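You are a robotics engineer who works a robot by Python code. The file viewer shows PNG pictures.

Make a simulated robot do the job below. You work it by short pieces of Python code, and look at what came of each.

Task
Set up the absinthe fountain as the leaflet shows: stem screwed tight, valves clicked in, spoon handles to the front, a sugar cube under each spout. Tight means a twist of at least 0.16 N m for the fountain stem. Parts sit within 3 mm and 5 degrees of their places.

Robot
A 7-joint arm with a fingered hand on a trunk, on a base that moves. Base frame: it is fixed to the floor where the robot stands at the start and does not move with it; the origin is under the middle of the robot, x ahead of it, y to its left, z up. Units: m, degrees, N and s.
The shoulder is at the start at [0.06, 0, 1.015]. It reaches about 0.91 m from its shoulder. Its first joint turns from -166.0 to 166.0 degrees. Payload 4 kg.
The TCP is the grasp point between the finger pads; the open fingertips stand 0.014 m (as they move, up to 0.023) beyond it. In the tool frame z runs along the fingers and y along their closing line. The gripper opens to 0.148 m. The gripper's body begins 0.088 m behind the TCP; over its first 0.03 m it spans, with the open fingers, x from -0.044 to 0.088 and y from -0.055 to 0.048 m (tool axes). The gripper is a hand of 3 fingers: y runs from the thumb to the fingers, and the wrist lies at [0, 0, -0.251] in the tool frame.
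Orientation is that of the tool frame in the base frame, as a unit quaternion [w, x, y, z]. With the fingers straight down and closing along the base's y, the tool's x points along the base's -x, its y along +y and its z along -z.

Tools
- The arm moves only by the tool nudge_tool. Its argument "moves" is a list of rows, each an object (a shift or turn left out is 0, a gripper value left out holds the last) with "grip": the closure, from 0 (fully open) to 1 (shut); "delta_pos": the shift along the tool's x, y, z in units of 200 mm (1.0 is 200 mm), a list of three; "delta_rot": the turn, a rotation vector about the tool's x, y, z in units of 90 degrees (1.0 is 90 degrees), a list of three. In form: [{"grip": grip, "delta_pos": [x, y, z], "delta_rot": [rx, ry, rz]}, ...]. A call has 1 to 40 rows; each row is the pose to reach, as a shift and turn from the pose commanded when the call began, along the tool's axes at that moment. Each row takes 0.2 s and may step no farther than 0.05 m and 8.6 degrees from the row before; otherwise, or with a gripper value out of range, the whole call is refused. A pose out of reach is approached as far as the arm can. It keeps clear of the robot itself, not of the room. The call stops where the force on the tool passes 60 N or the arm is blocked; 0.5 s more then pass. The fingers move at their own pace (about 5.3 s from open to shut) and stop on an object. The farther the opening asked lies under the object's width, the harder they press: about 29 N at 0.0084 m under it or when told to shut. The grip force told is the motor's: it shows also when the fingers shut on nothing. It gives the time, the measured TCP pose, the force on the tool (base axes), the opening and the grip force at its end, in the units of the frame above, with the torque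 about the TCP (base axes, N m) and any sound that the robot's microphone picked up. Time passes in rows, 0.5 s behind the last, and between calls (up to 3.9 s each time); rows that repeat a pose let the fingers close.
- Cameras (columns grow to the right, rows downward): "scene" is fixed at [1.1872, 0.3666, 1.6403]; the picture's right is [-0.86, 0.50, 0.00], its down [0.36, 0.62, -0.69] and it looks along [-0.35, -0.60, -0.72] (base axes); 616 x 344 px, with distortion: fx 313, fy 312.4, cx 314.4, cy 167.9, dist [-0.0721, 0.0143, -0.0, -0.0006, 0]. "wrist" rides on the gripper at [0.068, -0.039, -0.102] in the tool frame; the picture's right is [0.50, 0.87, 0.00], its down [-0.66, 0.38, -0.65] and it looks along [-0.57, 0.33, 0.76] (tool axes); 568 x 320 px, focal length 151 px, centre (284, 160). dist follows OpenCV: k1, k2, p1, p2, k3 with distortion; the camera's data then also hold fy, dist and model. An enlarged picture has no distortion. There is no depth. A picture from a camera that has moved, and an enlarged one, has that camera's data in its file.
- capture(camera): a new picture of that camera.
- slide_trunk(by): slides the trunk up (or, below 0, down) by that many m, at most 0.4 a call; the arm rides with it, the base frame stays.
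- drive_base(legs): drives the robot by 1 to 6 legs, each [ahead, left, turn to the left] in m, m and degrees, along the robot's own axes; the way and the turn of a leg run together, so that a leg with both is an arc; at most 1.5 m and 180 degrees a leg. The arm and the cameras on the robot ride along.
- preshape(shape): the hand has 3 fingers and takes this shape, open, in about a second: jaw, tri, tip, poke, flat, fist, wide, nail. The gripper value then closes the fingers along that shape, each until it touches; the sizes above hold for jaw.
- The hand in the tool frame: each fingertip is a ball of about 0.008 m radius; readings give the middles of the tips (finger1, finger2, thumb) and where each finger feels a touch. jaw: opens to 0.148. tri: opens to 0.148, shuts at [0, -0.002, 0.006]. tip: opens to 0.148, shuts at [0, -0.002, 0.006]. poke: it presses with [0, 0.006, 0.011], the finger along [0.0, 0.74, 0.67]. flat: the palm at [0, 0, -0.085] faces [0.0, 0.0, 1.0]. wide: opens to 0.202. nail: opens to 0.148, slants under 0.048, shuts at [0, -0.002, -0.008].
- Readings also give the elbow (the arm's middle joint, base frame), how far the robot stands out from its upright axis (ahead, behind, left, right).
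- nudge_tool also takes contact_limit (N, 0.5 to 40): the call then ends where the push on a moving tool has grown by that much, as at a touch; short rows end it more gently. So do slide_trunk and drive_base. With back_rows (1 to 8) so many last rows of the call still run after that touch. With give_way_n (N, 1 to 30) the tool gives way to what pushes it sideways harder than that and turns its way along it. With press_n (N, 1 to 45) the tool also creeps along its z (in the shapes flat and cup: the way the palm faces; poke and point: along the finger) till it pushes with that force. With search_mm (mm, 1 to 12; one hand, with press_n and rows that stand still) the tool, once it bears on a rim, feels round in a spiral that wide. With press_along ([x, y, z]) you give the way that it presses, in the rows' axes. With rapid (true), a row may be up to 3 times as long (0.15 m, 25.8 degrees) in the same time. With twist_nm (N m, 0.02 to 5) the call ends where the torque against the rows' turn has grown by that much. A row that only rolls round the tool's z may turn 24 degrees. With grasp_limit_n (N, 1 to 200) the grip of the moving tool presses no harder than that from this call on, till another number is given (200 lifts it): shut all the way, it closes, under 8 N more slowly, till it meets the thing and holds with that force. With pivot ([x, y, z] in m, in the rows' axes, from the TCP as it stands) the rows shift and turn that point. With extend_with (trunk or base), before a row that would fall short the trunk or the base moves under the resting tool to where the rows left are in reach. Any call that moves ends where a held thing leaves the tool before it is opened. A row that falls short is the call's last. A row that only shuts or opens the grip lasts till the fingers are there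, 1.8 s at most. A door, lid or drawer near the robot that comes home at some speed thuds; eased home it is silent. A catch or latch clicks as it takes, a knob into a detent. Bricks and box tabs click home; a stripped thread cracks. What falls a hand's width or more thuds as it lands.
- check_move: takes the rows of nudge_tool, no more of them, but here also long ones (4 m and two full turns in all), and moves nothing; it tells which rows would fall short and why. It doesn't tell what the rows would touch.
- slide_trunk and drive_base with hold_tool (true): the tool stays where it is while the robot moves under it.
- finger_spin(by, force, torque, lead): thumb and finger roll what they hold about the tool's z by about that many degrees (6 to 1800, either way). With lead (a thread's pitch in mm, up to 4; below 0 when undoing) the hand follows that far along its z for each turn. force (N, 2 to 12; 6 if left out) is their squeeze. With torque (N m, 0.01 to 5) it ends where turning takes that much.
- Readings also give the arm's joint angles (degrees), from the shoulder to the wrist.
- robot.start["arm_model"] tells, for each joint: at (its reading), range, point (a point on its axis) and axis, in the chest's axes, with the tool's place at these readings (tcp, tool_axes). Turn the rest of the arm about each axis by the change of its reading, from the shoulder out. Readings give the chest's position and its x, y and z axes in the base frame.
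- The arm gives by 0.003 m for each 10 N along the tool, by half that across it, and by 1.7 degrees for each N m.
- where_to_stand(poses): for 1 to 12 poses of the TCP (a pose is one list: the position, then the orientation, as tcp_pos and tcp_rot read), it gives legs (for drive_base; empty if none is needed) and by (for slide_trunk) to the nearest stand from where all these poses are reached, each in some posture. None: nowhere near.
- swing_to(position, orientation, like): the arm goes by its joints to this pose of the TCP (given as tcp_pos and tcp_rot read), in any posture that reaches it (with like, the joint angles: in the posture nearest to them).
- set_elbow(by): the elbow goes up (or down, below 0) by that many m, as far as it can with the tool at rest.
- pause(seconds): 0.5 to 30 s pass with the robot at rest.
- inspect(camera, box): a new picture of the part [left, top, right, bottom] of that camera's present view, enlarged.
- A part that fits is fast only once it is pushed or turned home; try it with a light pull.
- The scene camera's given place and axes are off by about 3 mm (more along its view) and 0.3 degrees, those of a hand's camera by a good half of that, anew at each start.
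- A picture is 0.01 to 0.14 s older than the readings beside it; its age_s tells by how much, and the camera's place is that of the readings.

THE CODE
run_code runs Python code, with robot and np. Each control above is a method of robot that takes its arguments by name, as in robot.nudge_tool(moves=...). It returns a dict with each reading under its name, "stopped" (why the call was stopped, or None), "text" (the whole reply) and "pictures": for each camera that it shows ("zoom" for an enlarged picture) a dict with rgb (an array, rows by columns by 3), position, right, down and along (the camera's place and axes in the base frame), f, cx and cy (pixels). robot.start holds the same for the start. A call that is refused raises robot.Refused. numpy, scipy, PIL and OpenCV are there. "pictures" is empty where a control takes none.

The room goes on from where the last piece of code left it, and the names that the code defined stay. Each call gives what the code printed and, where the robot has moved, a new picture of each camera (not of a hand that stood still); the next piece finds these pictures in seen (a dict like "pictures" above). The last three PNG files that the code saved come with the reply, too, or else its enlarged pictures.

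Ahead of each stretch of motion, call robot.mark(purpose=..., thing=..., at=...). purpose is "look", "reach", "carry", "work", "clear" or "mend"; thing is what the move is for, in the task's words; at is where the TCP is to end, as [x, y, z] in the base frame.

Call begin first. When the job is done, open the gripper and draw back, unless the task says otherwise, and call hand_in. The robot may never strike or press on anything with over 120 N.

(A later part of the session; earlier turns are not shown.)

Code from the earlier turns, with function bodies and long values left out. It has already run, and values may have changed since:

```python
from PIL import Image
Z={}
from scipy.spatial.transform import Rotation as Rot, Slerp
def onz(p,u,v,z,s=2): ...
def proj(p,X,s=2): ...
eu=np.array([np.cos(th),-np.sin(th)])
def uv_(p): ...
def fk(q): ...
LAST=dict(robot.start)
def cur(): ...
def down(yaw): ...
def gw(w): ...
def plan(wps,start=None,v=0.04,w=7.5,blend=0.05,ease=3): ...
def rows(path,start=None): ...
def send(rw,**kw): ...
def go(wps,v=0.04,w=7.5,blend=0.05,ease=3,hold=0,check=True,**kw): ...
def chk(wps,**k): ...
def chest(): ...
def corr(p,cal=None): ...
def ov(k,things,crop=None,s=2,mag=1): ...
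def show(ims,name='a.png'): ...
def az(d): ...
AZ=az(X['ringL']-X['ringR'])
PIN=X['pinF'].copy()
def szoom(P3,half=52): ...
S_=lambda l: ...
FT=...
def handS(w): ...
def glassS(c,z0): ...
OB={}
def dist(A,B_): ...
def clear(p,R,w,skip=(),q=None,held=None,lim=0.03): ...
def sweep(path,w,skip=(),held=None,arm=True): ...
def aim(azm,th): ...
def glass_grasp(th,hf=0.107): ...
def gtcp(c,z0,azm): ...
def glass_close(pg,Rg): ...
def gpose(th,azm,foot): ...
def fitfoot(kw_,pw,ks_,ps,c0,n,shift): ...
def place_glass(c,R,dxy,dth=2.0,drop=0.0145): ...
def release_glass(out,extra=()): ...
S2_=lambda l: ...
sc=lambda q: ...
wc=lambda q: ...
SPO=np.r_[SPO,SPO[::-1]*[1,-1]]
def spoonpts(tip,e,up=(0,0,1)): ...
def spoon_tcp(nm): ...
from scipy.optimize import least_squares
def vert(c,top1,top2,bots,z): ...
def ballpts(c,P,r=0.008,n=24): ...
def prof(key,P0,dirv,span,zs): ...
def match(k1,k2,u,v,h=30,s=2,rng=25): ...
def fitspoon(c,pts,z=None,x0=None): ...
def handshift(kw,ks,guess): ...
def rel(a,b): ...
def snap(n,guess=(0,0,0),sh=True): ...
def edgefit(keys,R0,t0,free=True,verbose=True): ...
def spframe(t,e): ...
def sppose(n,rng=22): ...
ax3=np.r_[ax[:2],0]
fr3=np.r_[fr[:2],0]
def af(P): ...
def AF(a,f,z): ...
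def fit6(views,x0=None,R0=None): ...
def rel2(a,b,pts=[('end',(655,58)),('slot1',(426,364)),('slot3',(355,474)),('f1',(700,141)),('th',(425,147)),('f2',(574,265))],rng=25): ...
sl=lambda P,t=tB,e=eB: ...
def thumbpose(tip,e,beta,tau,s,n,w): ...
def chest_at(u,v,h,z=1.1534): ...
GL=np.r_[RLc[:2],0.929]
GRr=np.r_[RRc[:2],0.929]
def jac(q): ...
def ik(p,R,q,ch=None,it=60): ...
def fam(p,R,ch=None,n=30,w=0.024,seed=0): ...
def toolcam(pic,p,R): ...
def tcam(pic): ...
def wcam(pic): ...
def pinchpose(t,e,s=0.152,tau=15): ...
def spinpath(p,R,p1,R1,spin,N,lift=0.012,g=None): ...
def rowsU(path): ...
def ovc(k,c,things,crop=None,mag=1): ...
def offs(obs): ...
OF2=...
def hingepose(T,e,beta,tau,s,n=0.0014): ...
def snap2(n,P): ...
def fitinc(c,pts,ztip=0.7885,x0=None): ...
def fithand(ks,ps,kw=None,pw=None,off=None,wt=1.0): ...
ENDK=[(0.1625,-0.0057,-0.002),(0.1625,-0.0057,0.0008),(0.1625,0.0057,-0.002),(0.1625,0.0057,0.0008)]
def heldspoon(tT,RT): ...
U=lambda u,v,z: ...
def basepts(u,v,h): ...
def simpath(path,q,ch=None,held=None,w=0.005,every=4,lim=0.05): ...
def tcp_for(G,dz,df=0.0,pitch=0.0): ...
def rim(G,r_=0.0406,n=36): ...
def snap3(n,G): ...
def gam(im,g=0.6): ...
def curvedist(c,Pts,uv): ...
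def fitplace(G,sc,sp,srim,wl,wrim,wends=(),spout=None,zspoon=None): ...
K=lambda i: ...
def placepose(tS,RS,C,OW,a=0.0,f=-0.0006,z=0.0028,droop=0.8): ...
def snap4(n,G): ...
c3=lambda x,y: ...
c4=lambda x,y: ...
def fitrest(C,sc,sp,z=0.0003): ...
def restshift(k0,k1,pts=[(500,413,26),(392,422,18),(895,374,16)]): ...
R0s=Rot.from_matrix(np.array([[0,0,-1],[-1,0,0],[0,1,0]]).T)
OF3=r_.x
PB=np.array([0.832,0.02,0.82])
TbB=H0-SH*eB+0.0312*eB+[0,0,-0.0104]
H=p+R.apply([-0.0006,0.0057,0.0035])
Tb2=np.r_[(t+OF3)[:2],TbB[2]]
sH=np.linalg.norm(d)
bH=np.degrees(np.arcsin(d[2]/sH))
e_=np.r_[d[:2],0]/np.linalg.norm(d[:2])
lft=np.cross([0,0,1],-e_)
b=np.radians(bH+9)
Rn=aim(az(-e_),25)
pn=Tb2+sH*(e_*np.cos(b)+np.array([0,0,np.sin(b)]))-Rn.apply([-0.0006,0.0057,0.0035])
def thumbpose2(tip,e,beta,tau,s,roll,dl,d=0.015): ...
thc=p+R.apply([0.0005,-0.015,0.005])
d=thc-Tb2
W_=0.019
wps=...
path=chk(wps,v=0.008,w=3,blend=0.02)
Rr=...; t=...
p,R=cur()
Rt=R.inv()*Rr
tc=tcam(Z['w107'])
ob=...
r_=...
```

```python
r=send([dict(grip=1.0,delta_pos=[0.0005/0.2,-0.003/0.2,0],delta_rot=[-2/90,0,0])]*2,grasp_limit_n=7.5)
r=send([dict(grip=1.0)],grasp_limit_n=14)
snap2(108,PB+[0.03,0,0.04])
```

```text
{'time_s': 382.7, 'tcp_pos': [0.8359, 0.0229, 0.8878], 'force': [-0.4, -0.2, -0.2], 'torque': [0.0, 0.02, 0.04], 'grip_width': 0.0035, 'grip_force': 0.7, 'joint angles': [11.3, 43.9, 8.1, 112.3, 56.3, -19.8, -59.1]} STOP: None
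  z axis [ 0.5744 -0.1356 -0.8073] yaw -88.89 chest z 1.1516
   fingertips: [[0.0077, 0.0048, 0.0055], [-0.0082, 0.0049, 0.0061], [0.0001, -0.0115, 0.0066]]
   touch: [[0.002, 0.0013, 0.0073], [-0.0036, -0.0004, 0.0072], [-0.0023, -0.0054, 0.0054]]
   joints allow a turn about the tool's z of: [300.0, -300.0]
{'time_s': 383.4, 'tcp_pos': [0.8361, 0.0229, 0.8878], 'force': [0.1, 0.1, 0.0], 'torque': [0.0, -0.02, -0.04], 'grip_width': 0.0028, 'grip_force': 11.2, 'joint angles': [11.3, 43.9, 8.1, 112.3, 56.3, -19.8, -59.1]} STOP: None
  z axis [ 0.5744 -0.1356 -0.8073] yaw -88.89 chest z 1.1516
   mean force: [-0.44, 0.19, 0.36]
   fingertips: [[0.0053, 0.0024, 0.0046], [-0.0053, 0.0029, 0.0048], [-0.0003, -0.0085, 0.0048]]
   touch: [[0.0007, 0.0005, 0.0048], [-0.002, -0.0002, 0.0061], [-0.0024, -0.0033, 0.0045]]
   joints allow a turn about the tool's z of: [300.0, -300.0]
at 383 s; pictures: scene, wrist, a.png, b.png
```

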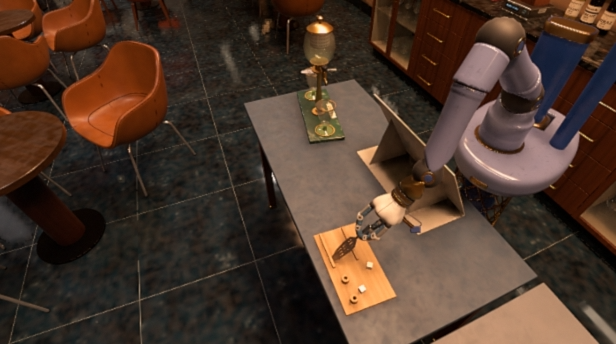

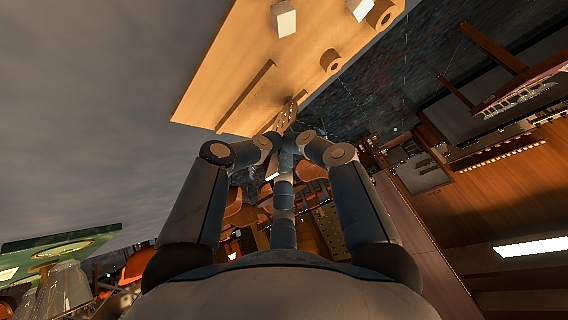

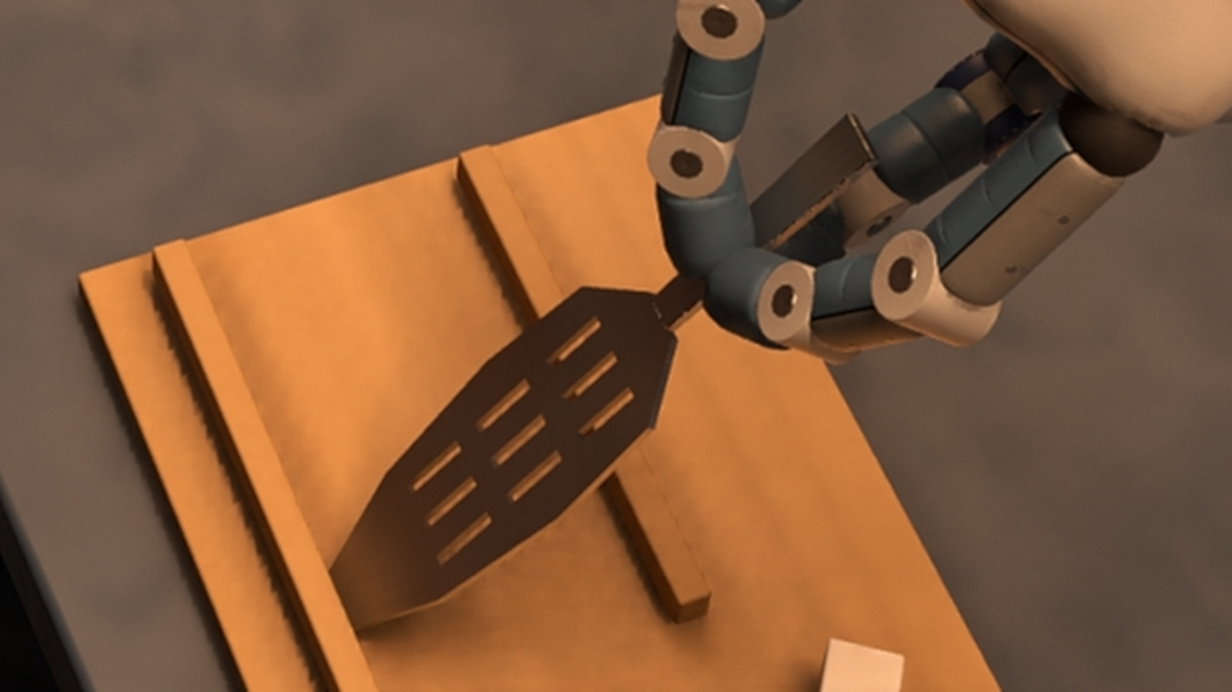

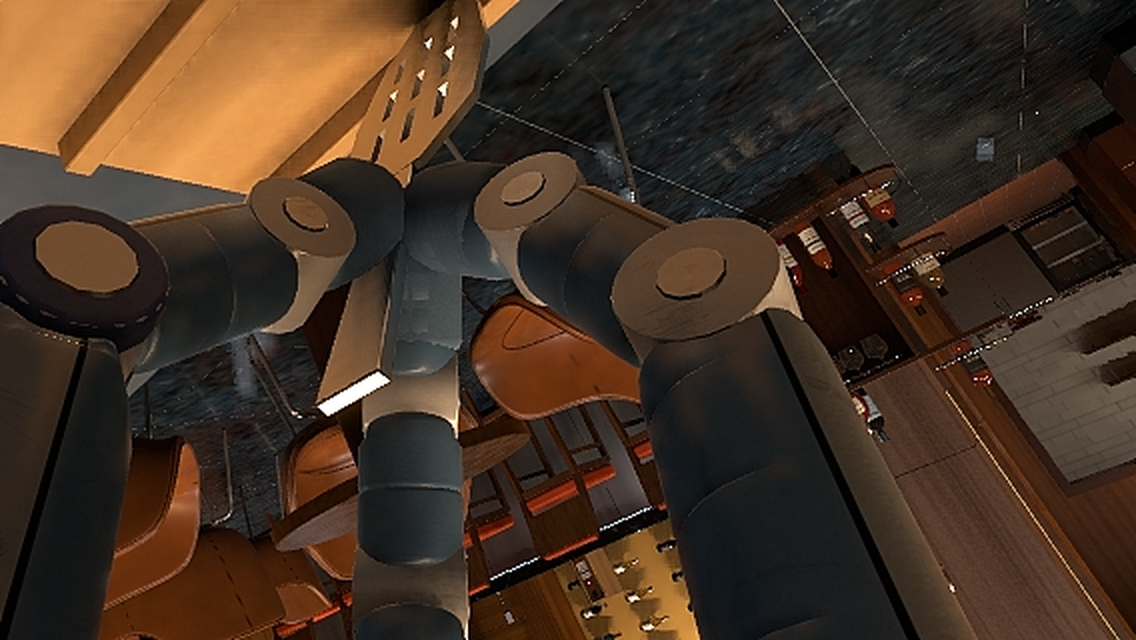

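```python
RT=R0s*Rot.from_euler('XY',[-30,-11],degrees=True);tT=np.array([-0.002,-0.002,0.0057])-RT.apply([0.125,0,0]);HS=heldspoon(tT,RT)
RZt=lambda a:Rot.from_euler('z',a,degrees=True)
p,R=cur()
w5=[(p+[0.002,0,0.03],R,None),(U(0.47,0.85,1.06),aim(-12,55)*RZt(-28),None),(U(0.40,0.58,1.19),aim(-17,72)*RZt(-30),None),(U(0.17,0.42,1.16),tcp_for(GL,0,0,16)[1],None)]
path=chk(w5,v=0.027,w=4,blend=0.06,ease=5);q=simpath(path,np.array(LAST['joint angles']),held=HS,every=8)
w6=[(*tcp_for(GL,0.07,0.085,5),None),(*tcp_for(GL,0.025,0.012,0),None)]
simpath(plan(w6,start=w5[-1][:2],v=0.02),q,held=HS,every=8)
```

```text
33 rows: every row is in reach
fingertips at the last pose, as now bent (base frame): [[0.489, -0.415, 1.159], [0.486, -0.425, 1.165], [0.485, -0.426, 1.152]]
0 [ 11.  43.   7. 112.  57. -19. -60.] 0.1
8 [ 25.  22.  14. 126.  30. -26. -53.] 0.0
16 [ 62.   9.  20. 133. -24. -29. -17.] 0.0
24 [ 86.  10.   8. 136. -60. -56.  -1.] 0.0
32 [103.  22.  -3. 130. -78. -79.  -2.] 0.1
{}
0 [103.  23.  -3. 130. -77. -80.  -4.] 0.1
8 [105.  56.   0. 118. -73. -94. -24.] 0.0
14 [101.  71.   6. 103. -67. -94. -27.] 0.1
{'held-pipeL': (18.8, 8), 'cam-leaflet': (38.8, 11), 'held-gL': (26.4, 14), 'body-leaflet': (43.4, 14), 'th-gL': (37.4, 14), 'f1-gL': (44.2, 14)}
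at 383 s; pictures: scene, wrist
```

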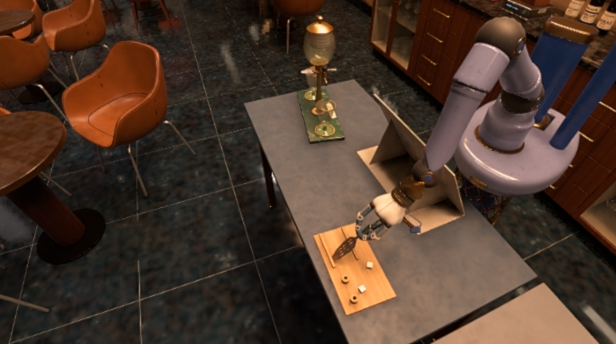

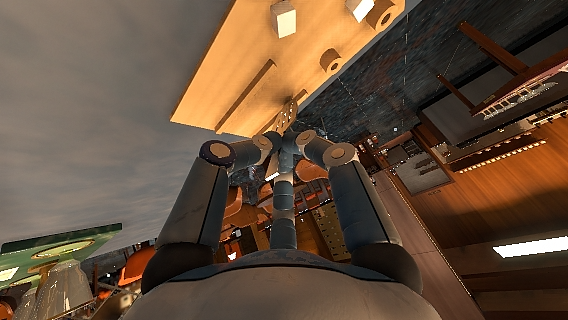

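```python
robot.mark(purpose='carry',thing='spoon',at=[float(x) for x in tcp_for(GL,0)[0]])
r=go(w5,v=0.027,w=4,blend=0.06,ease=5)
snap2(109,cur()[0]+[0.04,-0.01,-0.01])
```

```text
{'time_s': 388.4, 'tcp_pos': [0.6645, -0.3278, 1.1833], 'force': [0.3, 0.5, -0.4], 'torque': [-0.01, -0.03, -0.01], 'grip_width': 0.0004, 'grip_force': 13.7, 'joint angles': [72.9, 7.4, 3.2, 135.5, -54.6, -49.4, 0.3]} STOP: stopped in row 24: the held thing left the tool; the commanded pose is now the measured one
  z axis [ 0.9213 -0.2971 -0.2509] yaw -99.63 chest z 1.1517
   fingertips: [[0.0036, 0.001, 0.0047], [-0.0054, 0.0047, 0.0061], [-0.0004, -0.0082, 0.005]]
   joints allow a turn about the tool's z of: [170.0, -170.0]
   heard: thud
   stopped in row 24: the held thing left the tool; the commanded pose is now the measured one
at 389 s; pictures: scene, wrist, a.png, b.png
```

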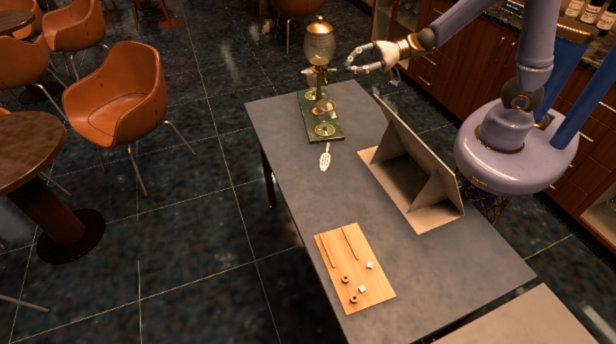

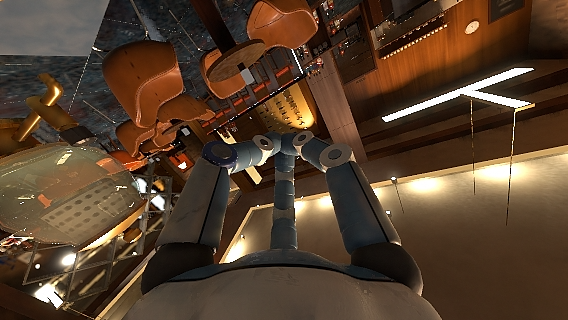

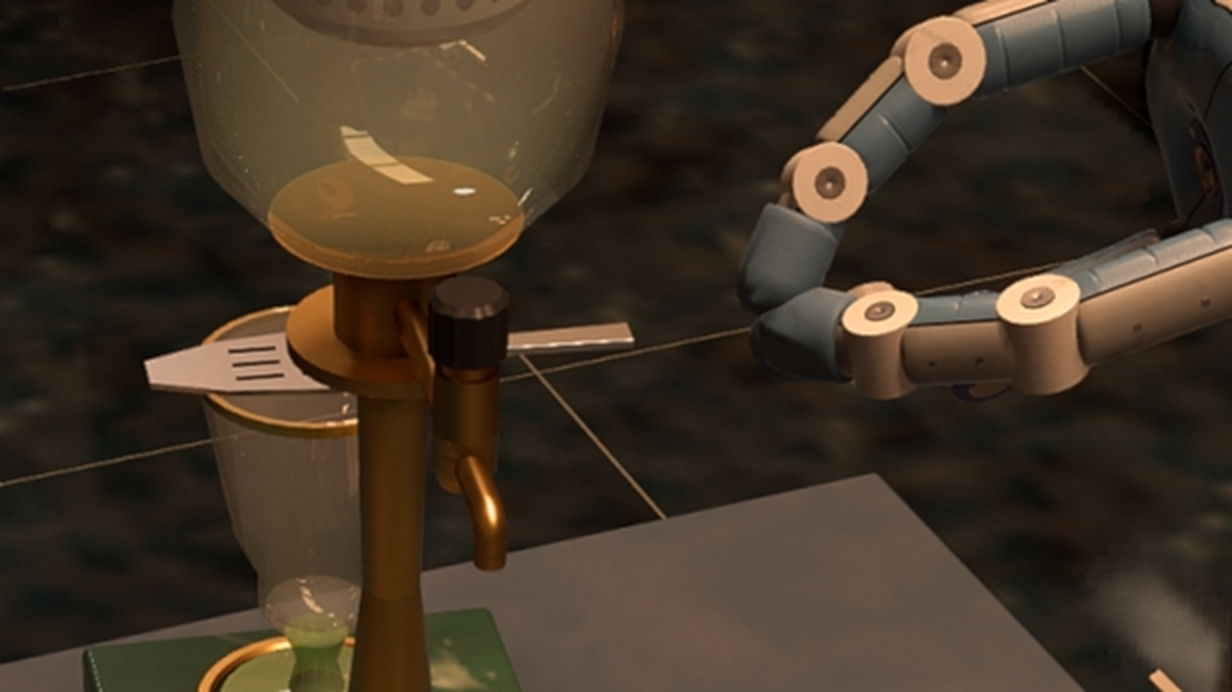

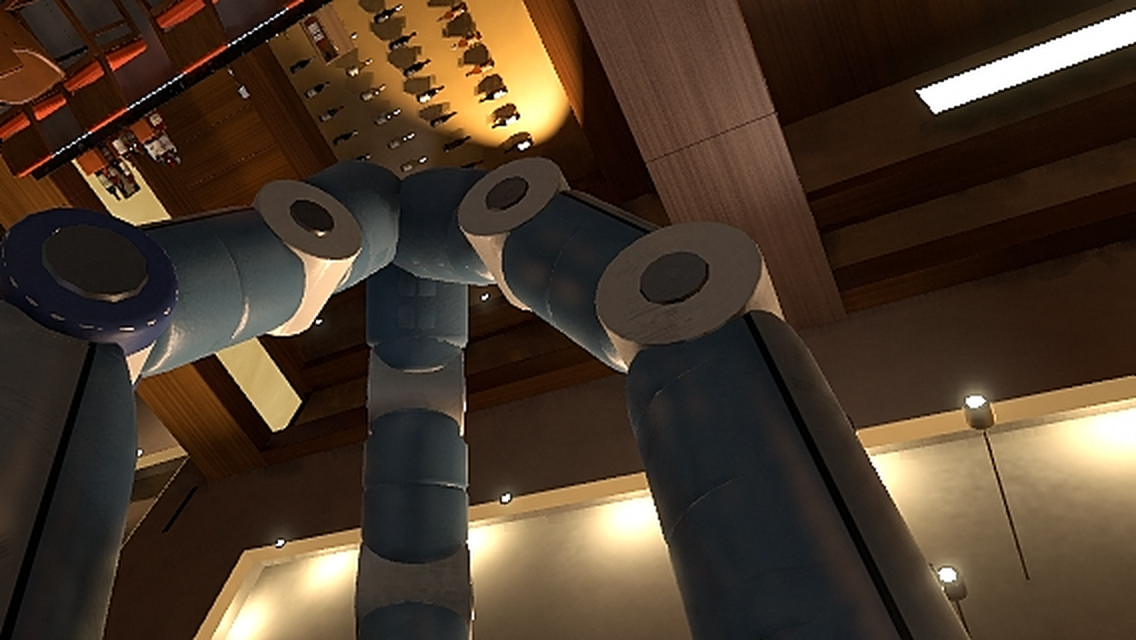

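```python
import inspect as _i
Z['f0']=szoom([0.72,-0.35,0.782]);Z['f1']=szoom(GL[:3] if len(GL)>=3 else np.r_[GL,0.9]);Z['f2']=robot.capture(camera='scene')['pictures']['scene']
Z['fw']=robot.capture(camera='wrist')['pictures']['wrist']
show([ov('f0',[])],'a.png');show([np.array(Image.fromarray(Z['f2']['rgb']).resize((1232,688),Image.LANCZOS))],'b.png');show([ov('fw',[])],'c.png')
print(PIN,ax3,fr3,GL,GRr,AZ)
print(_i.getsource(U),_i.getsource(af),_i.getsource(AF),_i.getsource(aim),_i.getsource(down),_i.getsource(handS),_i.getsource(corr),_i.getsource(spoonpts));print(SPO,list(OB))
```

```text
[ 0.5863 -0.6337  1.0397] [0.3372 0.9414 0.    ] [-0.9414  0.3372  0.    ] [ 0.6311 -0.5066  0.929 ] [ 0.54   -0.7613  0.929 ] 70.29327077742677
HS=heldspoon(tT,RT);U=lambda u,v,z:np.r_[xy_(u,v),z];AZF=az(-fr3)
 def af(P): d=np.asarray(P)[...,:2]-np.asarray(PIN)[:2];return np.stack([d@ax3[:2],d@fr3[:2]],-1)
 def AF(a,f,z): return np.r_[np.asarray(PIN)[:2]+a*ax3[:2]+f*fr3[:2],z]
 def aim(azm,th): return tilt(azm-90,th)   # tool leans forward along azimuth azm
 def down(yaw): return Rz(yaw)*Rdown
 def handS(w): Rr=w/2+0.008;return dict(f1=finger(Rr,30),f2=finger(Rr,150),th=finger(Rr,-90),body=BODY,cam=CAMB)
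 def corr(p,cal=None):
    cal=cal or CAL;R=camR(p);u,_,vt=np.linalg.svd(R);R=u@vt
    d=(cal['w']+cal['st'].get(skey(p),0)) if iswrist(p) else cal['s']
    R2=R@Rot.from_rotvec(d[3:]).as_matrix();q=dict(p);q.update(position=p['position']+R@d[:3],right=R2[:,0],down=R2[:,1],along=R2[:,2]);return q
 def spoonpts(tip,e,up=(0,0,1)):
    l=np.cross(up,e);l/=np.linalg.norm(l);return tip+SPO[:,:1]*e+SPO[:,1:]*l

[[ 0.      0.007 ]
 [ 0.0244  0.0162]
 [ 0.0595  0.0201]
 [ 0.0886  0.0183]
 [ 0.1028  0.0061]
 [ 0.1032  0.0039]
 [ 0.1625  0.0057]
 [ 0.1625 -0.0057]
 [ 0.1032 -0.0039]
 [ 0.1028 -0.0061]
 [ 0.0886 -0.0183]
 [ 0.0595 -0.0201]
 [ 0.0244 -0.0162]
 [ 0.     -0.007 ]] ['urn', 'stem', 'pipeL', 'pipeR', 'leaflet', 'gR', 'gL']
at 389 s; pictures: a.png, b.png, c.png
```

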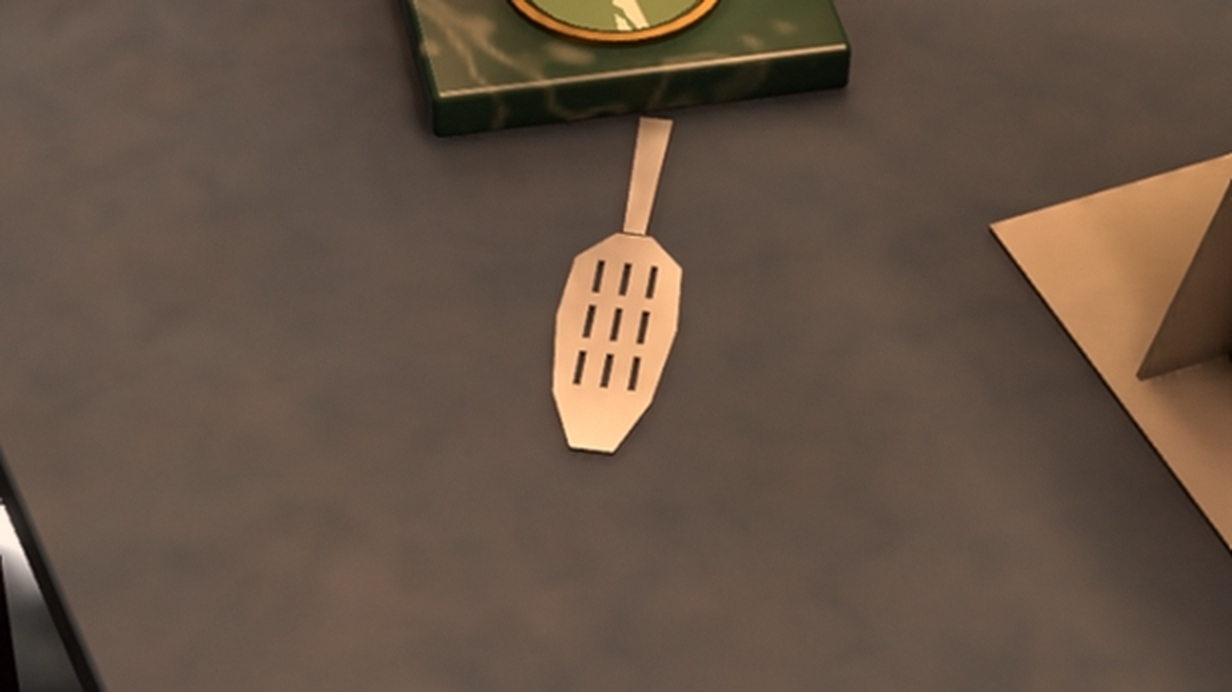

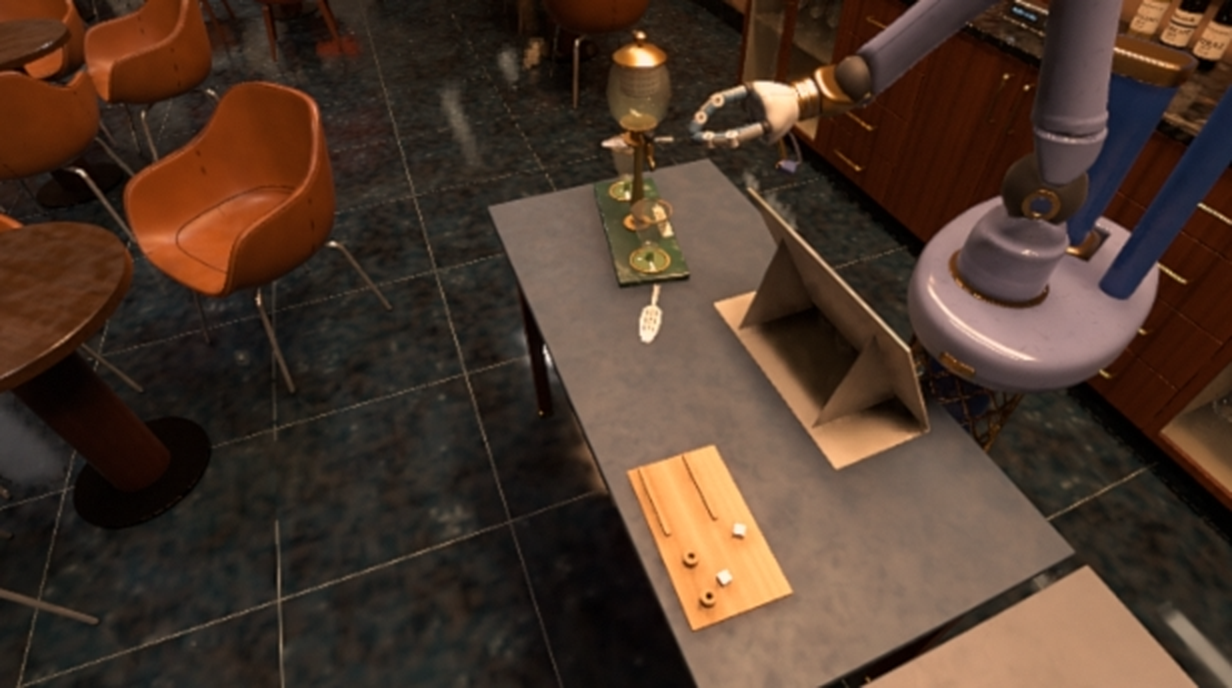

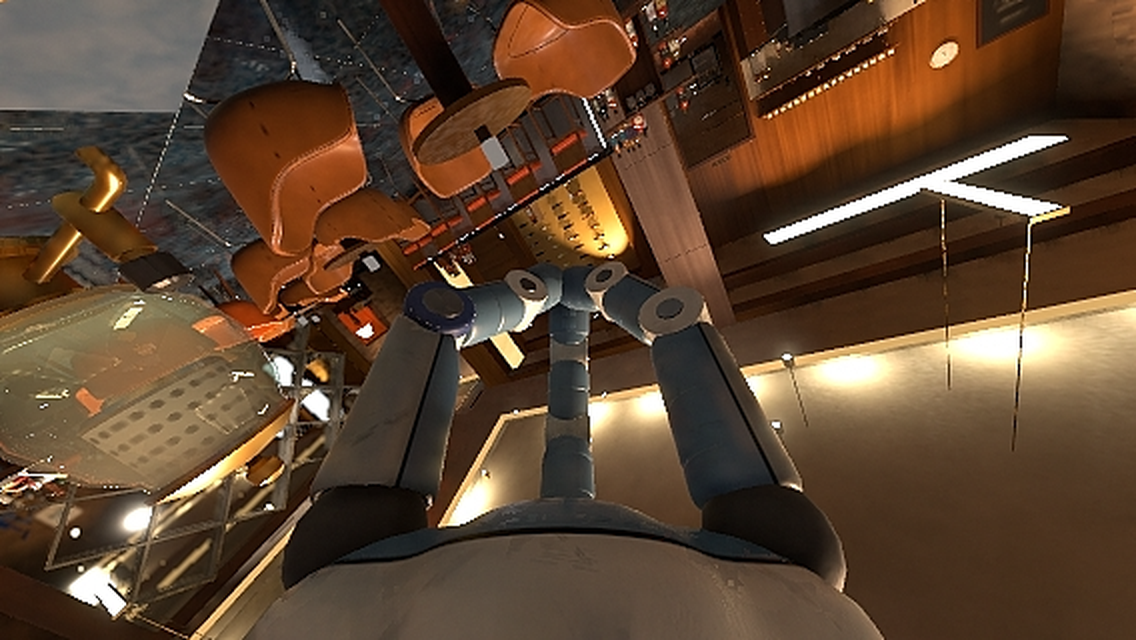

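```python
c=corr(Z['f0'])
for pts in ({0:(613,452),13:(569,446),6:(673,120),7:(641,117),3:(682,268),10:(575,257),5:(647,234),8:(624,232)},{13:(613,452),0:(569,446),7:(673,120),6:(641,117),10:(682,268),3:(575,257),8:(647,234),5:(624,232)}):
    t0=onz(c,591,449,0.783);h0=onz(c,657,118,0.783);print(t0,h0,np.linalg.norm(h0-t0))
    tF,eF=fitspoon(c,pts,0.7826,[t0[0],t0[1],np.arctan2(*(h0-t0)[1::-1]),0.783]);print(tF,eF,az(eF),af(tF),af(tF+0.1625*eF))
for uv in ((437,136),(847,86)): P=onz(c,*uv,0.7805);print(P,af(P))
for uv in ((436,96),(848,45)): P=onz(c,*uv,0.7992);print(P,af(P))
print([k for k in Z if k.startswith('s')][-40:])
show([ov('f0',[],(520,90,720,290),mag=4),ov('f0',[],(520,290,720,490),mag=4)],'a.png');show([ov('f1',[])],'b.png')
```

```text
[ 0.7513 -0.323   0.783 ] [ 0.6483 -0.4484  0.783 ] 0.16230673348760158
rms px 43.54
[ 0.7514 -0.3234  0.7826] [-0.6386 -0.7695  0.    ] -129.68861520682205 [ 0.3478 -0.0508] [0.1951 0.0047]
[ 0.7513 -0.323   0.783 ] [ 0.6483 -0.4484  0.783 ] 0.16230673348760158
rms px 0.65
[ 0.7513 -0.323   0.7826] [-0.6354 -0.7722  0.    ] -129.44639065133433 [ 0.3482 -0.0505] [0.1952 0.0044]
[ 0.7183 -0.4813  0.7805] [ 0.1879 -0.0728]
[ 0.5793 -0.4314  0.7805] [0.1881 0.0748]
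[ 0.7185 -0.4812  0.7992] [ 0.1882 -0.073 ]
[ 0.58   -0.4322  0.7992] [0.1876 0.074 ]
['s71', 's72', 's73', 's74', 's75', 's76', 's77', 's78', 's79', 's80', 's81', 's82', 's83', 's84', 's85', 's86', 's87', 's88', 's89', 's90', 's91', 's92', 's93', 's94', 's95', 's96', 's97', 's98', 's98r', 's99', 's100', 's101', 's102', 's103', 's104', 's105', 's106', 's107', 's108', 's109']
at 389 s; pictures: a.png, b.png
```

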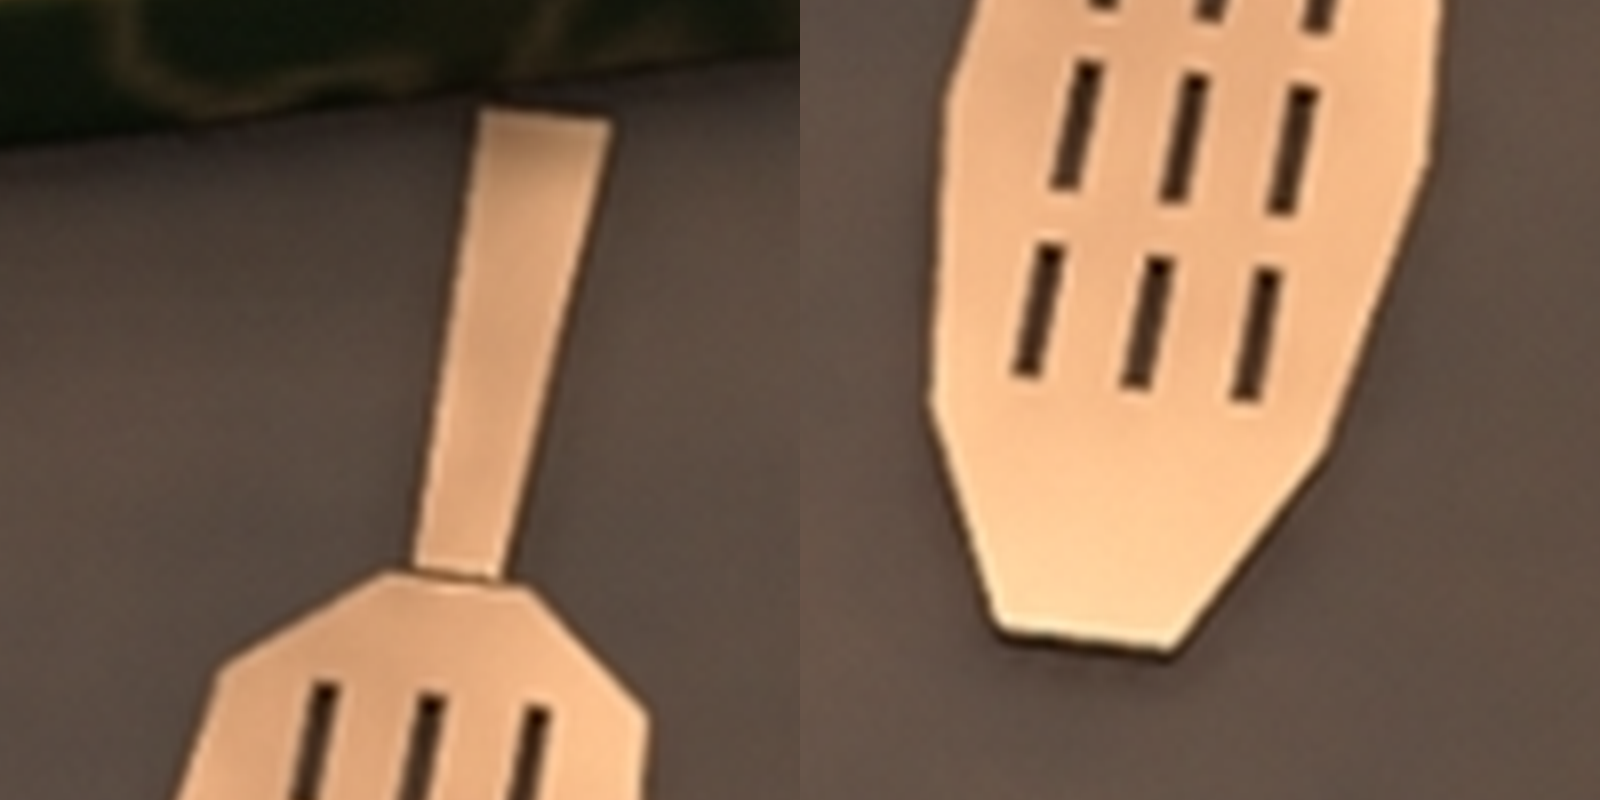

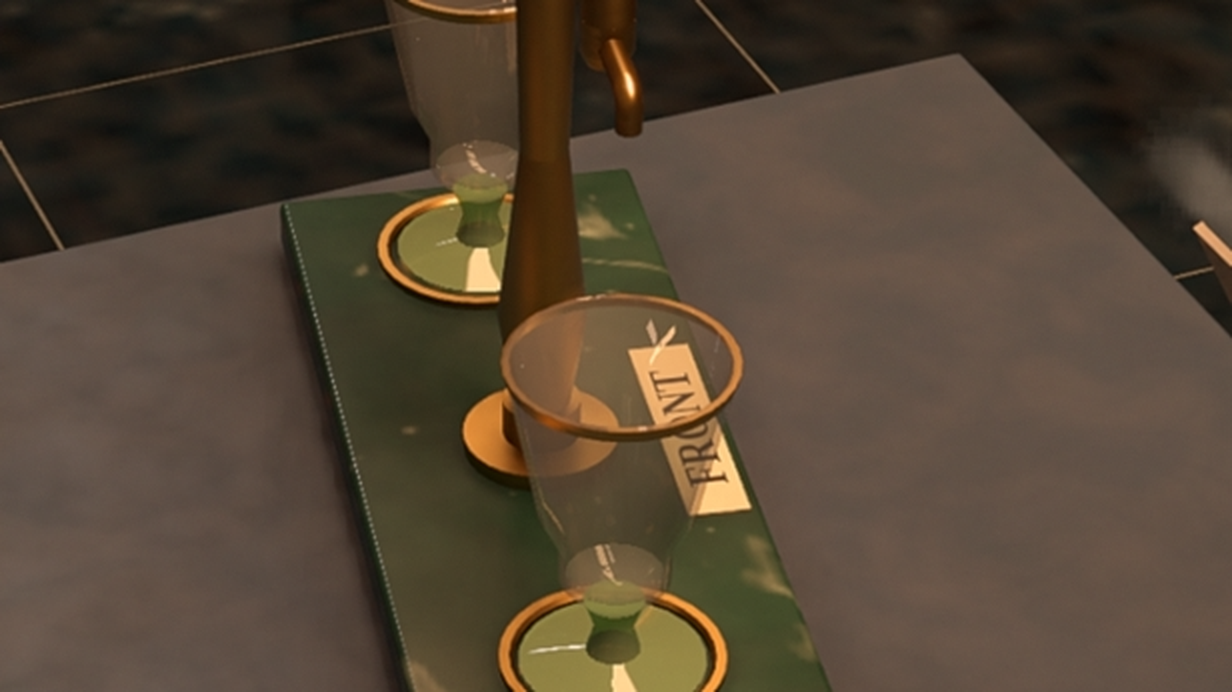

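```python
show([ov('s102',[])],'a.png');show([gam(ov('w97b',[]))],'b.png');show([ov('w102',[])],'c.png')
print(uv_(tF),uv_(tF+0.1625*eF),[uv_(AF(0.188,f,0)) for f in (-0.074,0.074)],uv_(GL),az(np.r_[eu,0]),FT)
```

```text
[0.4205 0.5548] [0.3352 0.4165] [array([0.4104, 0.3933]), array([0.2656, 0.4238])] [0.3263 0.3566] -7.8 [[ 0.008   0.042  -0.039   0.0245 -0.0085]
 [ 0.0164  0.0473 -0.04    0.0322 -0.009 ]
 [ 0.026   0.0527 -0.0411  0.0407 -0.0097]
 [ 0.0495  0.0637 -0.0463  0.0589 -0.012 ]
 [ 0.082   0.0662 -0.0485  0.0776 -0.0158]]
at 389 s; pictures: a.png, b.png, c.png
```

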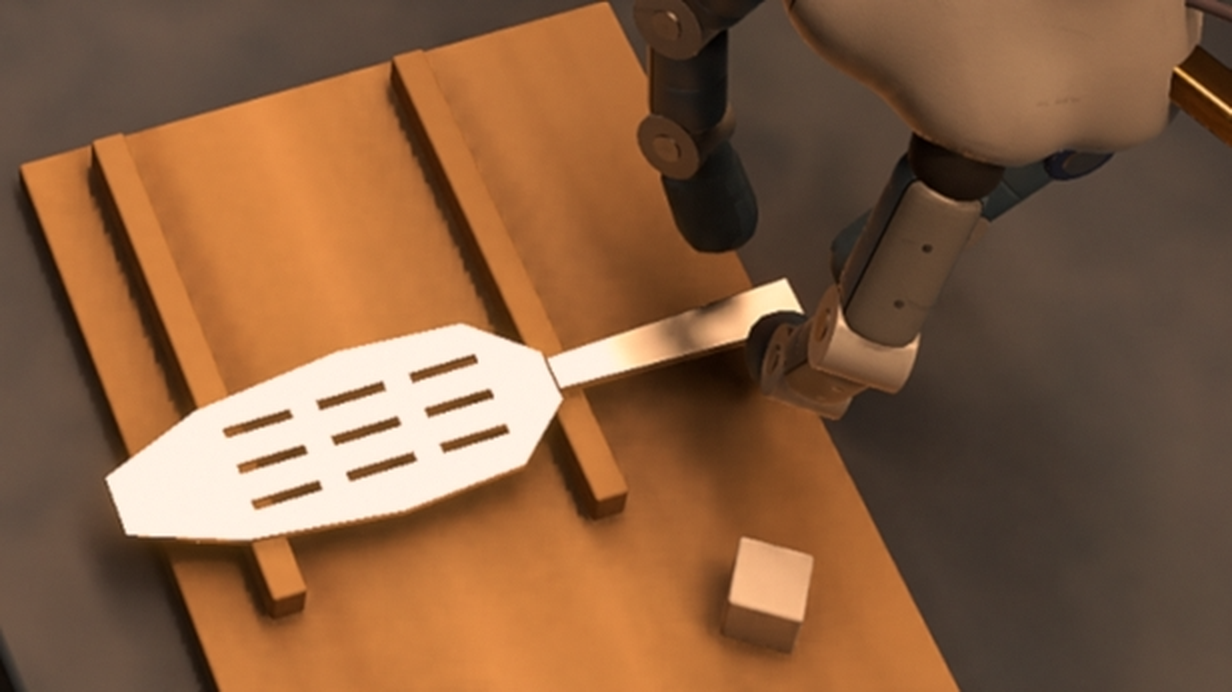

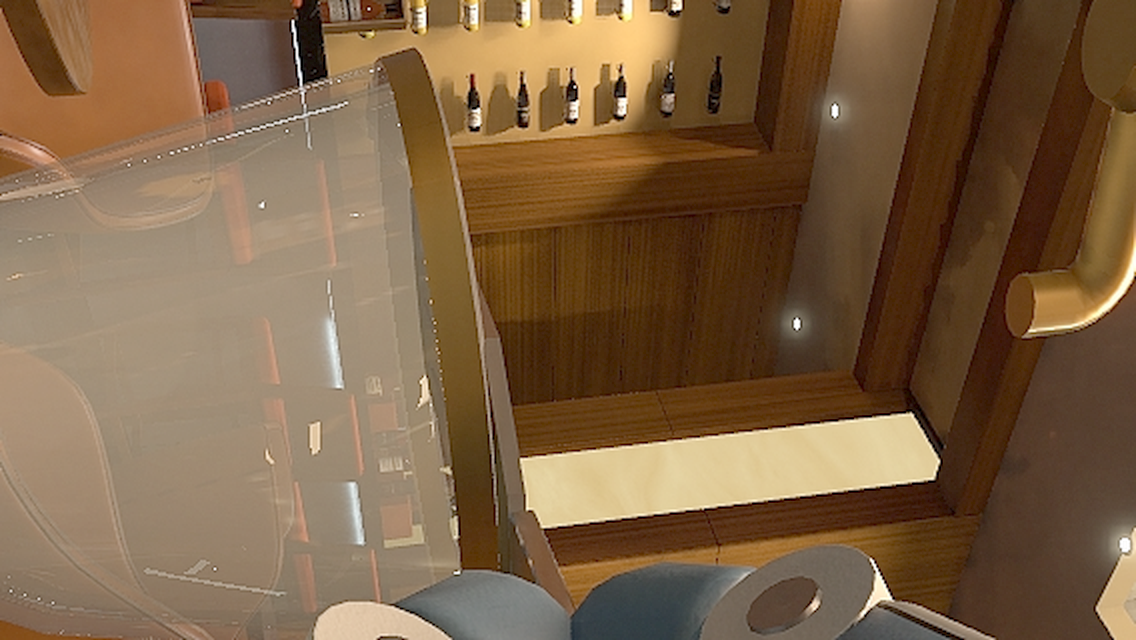

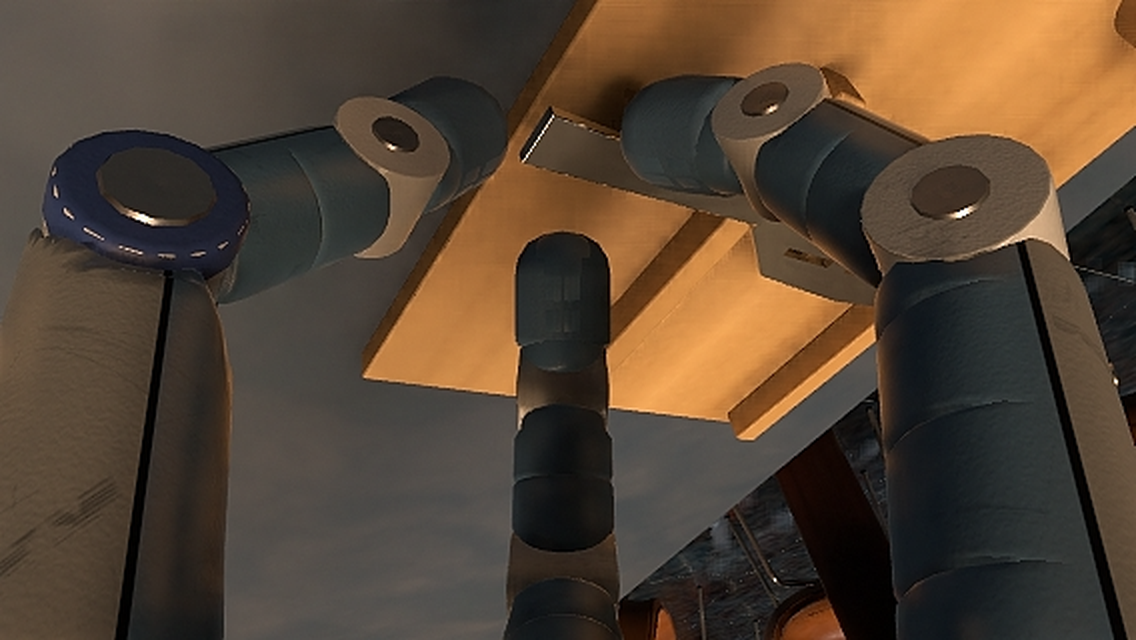

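```python
pl=[AF(a,f,0.7992+0.002) for a in np.arange(0.10,0.1881,0.004) for f in np.arange(-0.074,0.0741,0.004)]
OB['plinth']=np.c_[np.array(pl),np.zeros(len(pl))]
def vpose(t,e,s,yc,z):
    R=down(az(-e)-180);return np.r_[(t+s*e)[:2],z]-R.apply([0,yc,0]),R
print(OF2,OF3)
tFa=tF+OF2
pC,RC=vpose(tFa,eF,0.061,-0.007,0.798);print(pC,RC.apply(np.eye(3)))
tN=AF(0.265,0.02-0.125,0.783)+OF2
pC2,RC2=vpose(tN,fr3,0.061,-0.007,0.798);pN,_=vpose(tN,fr3,0.125,-0.004,0.79)
pP,_=vpose(GL-0.0546*fr3+OF2,fr3,0.125,-0.004,0.935)
q=np.array(LAST[0]['joint angles']) if isinstance(LAST,list) else np.array(LAST['joint angles'])
p,R=cur()
path=plan([(pC+[0,0.005,0.17],RC,gw(0.062)),(pC+[0,0,0.03],RC,gw(0.062))],blend=0.08);print(len(path))
q=simpath(path,q,w=0.1)
print(robot.check_move(moves=rows(path))['text'])
path2=plan([(pC,RC,None),(pC2,RC2,None)],start=path[-1][:2],blend=0.002);q=simpath(path2,q,w=0.055)
path3=plan([(pN,RC2,None),(pN+[0,0,0.17],RC2,None),(pP+[0,0,0.02],RC2,None),(pP,RC2,None)],start=path2[-1][:2],blend=0.002);q=simpath(path3,q,w=0.03)
print(robot.check_move(moves=rows([path[len(path)//2],path[-1],(pC,RC,0),(pC2,RC2,0),(pN,RC2,0),(pP,RC2,0)]))['text'])
```

```text
[ 0.0018 -0.0001  0.0027] [ 0.0026 -0.0009  0.0025]
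[ 0.7197 -0.3746  0.798 ] [[ 0.6354  0.7722  0.    ]
 [ 0.7722 -0.6354  0.    ]
 [ 0.      0.     -1.    ]]
18
0 [ 72.   7.   4. 135. -54. -46.   2.] 0.0
4 [ 69.  11.  11. 126. -65. -15.  31.] 0.0
8 [  32.   26.  -27.  105. -147.  -27.  136.] 0.0
12 [  33.   51.  -33.   74. -151.  -61.  161.] 0.0
16 [  37.   67.  -29.   67. -147.  -54.  161.] 0.0
17 [  37.   68.  -29.   67. -146.  -53.  161.] 0.2
{'f2-plinth': (40.5, 17)}
every row is in reach
fingertips at the last pose, as now bent (base frame): [[0.724, -0.371, 0.823], [0.721, -0.381, 0.822], [0.715, -0.369, 0.823]]
0 [  37.   69.  -28.   66. -146.  -52.  161.] 0.2
4 [  29.   81.  -53.   63. -118.  -63.  172.] 0.1
5 [ 21.  99. -86.  64. -83. -82. 172.] 19.1
6 [ 17.  97. -85.  68. -82. -81. 172.] 65.8
7 [ 14.  96. -84.  72. -80. -79. 172.] 110.0
8 [ 11.  94. -83.  76. -78. -78. 172.] 145.6
9 [ 10.  90. -80.  81. -77. -74. 172.] 167.5
10 [ 13.  86. -75.  87. -76. -68. 172.] 161.3
11 [ 17.  83. -67.  92. -75. -61. 172.] 133.7
12 [  9.  65. -62.  91. -87. -48. 172.] 268.1
{'f2-plinth': (32.9, 7), 'body-gL': (33.4, 9), 'arm-leaflet': (-2.1, 5), 'f1-plinth': (39.4, 12)}
0 [  9.  65. -62.  92. -87. -49. 172.] 253.2
1 [ 10.  67. -62.  95. -87. -50. 172.] 223.9
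2 [ 12.  68. -62.  98. -88. -52. 172.] 168.3
3 [ 22.  61. -51. 102. -98. -47. 172.] 144.4
4 [ -1.  75. -83.  99. -88. -73. 172.] 220.7
5 [ -2.  83. -92.  97. -87. -85. 172.] 222.6
6 [  -1.   77.  -86.   95. -100.  -84.  172.] 227.5
7 [   5.   78.  -85.   92. -100.  -84.  172.] 206.3
8 [  12.   78.  -85.   89. -100.  -84.  172.] 184.9
9 [  19.   79.  -85.   85. -100.  -85.  172.] 166.7
10 [ 22.  80. -85.  83. -99. -86. 172.] 162.3
11 [ 22.  82. -85.  83. -97. -86. 172.] 164.5
{'f1-plinth': (42.2, 0), 'f2-plinth': (42.1, 0), 'body-gL': (36.0, 0), 'arm-leaflet': (31.1, 3), 'f1-pipeL': (6.5, 9), 'f1-gL': (1.5, 11), 'f2-gL': (36.1, 8), 'body-pipeL': (6.6, 9), 'th-gL': (22.9, 11), 'body-urn': (30.1, 10), 'cam-pipeL': (22.3, 11)}
would fall short: row 4, 5, 6 (row 4: joint 7 at its end (1 is at the shoulder); short by 0.018 m and 44.0 degrees; another posture of the arm reaches the last pose; with extend_with the robot looks for a place from which the rows are in reach)
fingertips at the last pose, as now bent (base frame): [[0.57, -0.489, 0.93], [0.56, -0.49, 0.929], [0.569, -0.479, 0.93]]
at 389 s; pictures: scene, wrist
```

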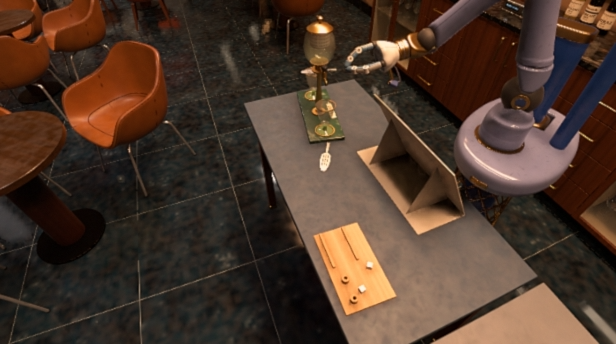

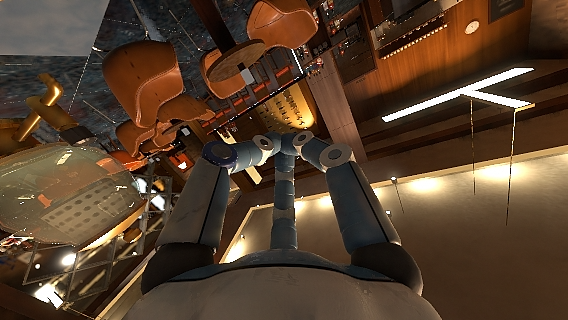

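```python
qa=np.array([72.9,7.4,3.2,135.5,-54.6,-49.4,0.3])
pH=pC+[0,0,0.10]
qb,err=ik(pH,RC,[50,50,-5,70,10,55,0]);print(qb.round(),err)
cp,cR=chest()
for f in np.linspace(0,1,9):
    q=qa+f*(qb-qa);a,b,_=fk(q);p_=cR@a+cp;R_=Rot.from_matrix(cR@b);print(p_,uv_(p_),clear(p_,R_,0.148,q=q,lim=0.09))
q=qb
path2=plan([(pC,RC,None),(pC2,RC2,None)],start=(pH,RC),blend=0.002);q=simpath(path2,q,w=0.055,lim=0.08)
pU=np.r_[(pP+0.10*ax3+0.004*fr3)[:2],0.955]
path3=plan([(pN,RC2,None),(pU,RC2,None),(pP+[0,0,0.015],RC2,None),(pP,RC2,None)],start=path2[-1][:2],blend=0.002,v=0.02);q=simpath(path3,q,w=0.02,lim=0.08)
```

```text
[49. 57. -6. 68.  6. 55. -4.] 0.040047709451558985
[ 0.6645 -0.3265  1.1827] [0.335  0.5395] {'cam-leaflet': 76.5}
[ 0.6726 -0.3927  1.1523] [0.352  0.4751] {'cam-leaflet': 68.2}
[ 0.6755 -0.4434  1.1169] [0.3618 0.4252] {'th-pipeL': 41.9, 'body-leaflet': 84.3, 'cam-leaflet': 65.8}
[ 0.6763 -0.4763  1.0776] [0.367  0.3928] {'f2-urn': 63.6, 'f2-pipeL': 63.0, 'th-pipeL': 18.7, 'th-gL': 81.6, 'body-pipeL': 86.7, 'body-leaflet': 82.0, 'cam-leaflet': 70.4}
[ 0.6778 -0.49    1.0363] [0.3704 0.3794] {'f2-urn': 51.3, 'f2-pipeL': 30.5, 'th-pipeL': 32.1, 'th-gL': 47.1, 'body-pipeL': 61.0, 'body-leaflet': 86.2, 'cam-leaflet': 82.8}
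[ 0.6824 -0.4849  0.9951] [0.3742 0.385 ] {'f2-urn': 65.0, 'f2-pipeL': 24.6, 'th-pipeL': 54.5, 'th-gL': 16.9, 'body-pipeL': 49.9}
[ 0.6912 -0.4624  0.9567] [0.3799 0.4086] {'f2-pipeL': 26.3, 'f2-gL': 47.1, 'th-pipeL': 77.8, 'th-gL': 35.6, 'body-pipeL': 41.9}
[ 0.7041 -0.4246  0.9236] [0.3875 0.4477] {'f2-pipeL': 54.7, 'f2-gL': 13.5, 'th-gL': 81.4, 'body-pipeL': 68.7, 'body-gL': 89.6}
[ 0.7197 -0.3746  0.898 ] [0.3962 0.4994] {'f2-gL': 45.5, 'f2-plinth': 85.0}
0 [49. 58. -6. 68.  6. 54. -4.] 0.1
4 [49. 69. -7. 64.  9. 48.  5.] 0.0
8 [ 47.  71. -14.  61.  17.  50.  30.] 0.0
12 [ 46.  73. -19.  58.  23.  53.  54.] 0.1
13 [ 46.  73. -19.  57.  23.  53.  56.] 0.0
{'f2-gL': (52.7, 8), 'f2-plinth': (32.8, 8), 'body-gL': (33.5, 10), 'arm-leaflet': (70.1, 13), 'f1-plinth': (39.4, 13), 'body-pipeL': (79.9, 13)}
0 [ 46.  72. -19.  60.  24.  51.  55.] 0.2
4 [ 46.  62. -18.  80.  24.  41.  48.] 0.0
8 [ 47.  52. -20.  88.  22.  45.  46.] 0.0
12 [ 47.  42. -23.  91.  20.  51.  45.] 0.0
16 [ 56.  49. -23.  78.  20.  57.  40.] 0.0
19 [ 59.  53. -22.  73.  21.  58.  38.] 0.0
{'f1-plinth': (43.9, 0), 'f2-gL': (36.7, 19), 'f2-plinth': (43.9, 0), 'body-pipeL': (13.6, 18), 'body-gL': (29.0, 6), 'arm-leaflet': (52.8, 3), 'f1-gL': (3.7, 19), 'body-plinth': (79.6, 3), 'body-leaflet': (25.4, 13), 'th-plinth': (78.9, 5), 'f1-pipeL': (13.9, 17), 'f2-leaflet': (44.9, 12), 'th-leaflet': (58.5, 13), 'th-gL': (21.7, 19), 'body-urn': (31.2, 18), 'cam-pipeL': (22.3, 19), 'th-pipeL': (60.8, 18), 'arm-urn': (50.3, 19), 'f1-urn': (67.3, 17), 'body-stem': (72.8, 19)}
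at 389 s; pictures: none, as the robot has not moved
```

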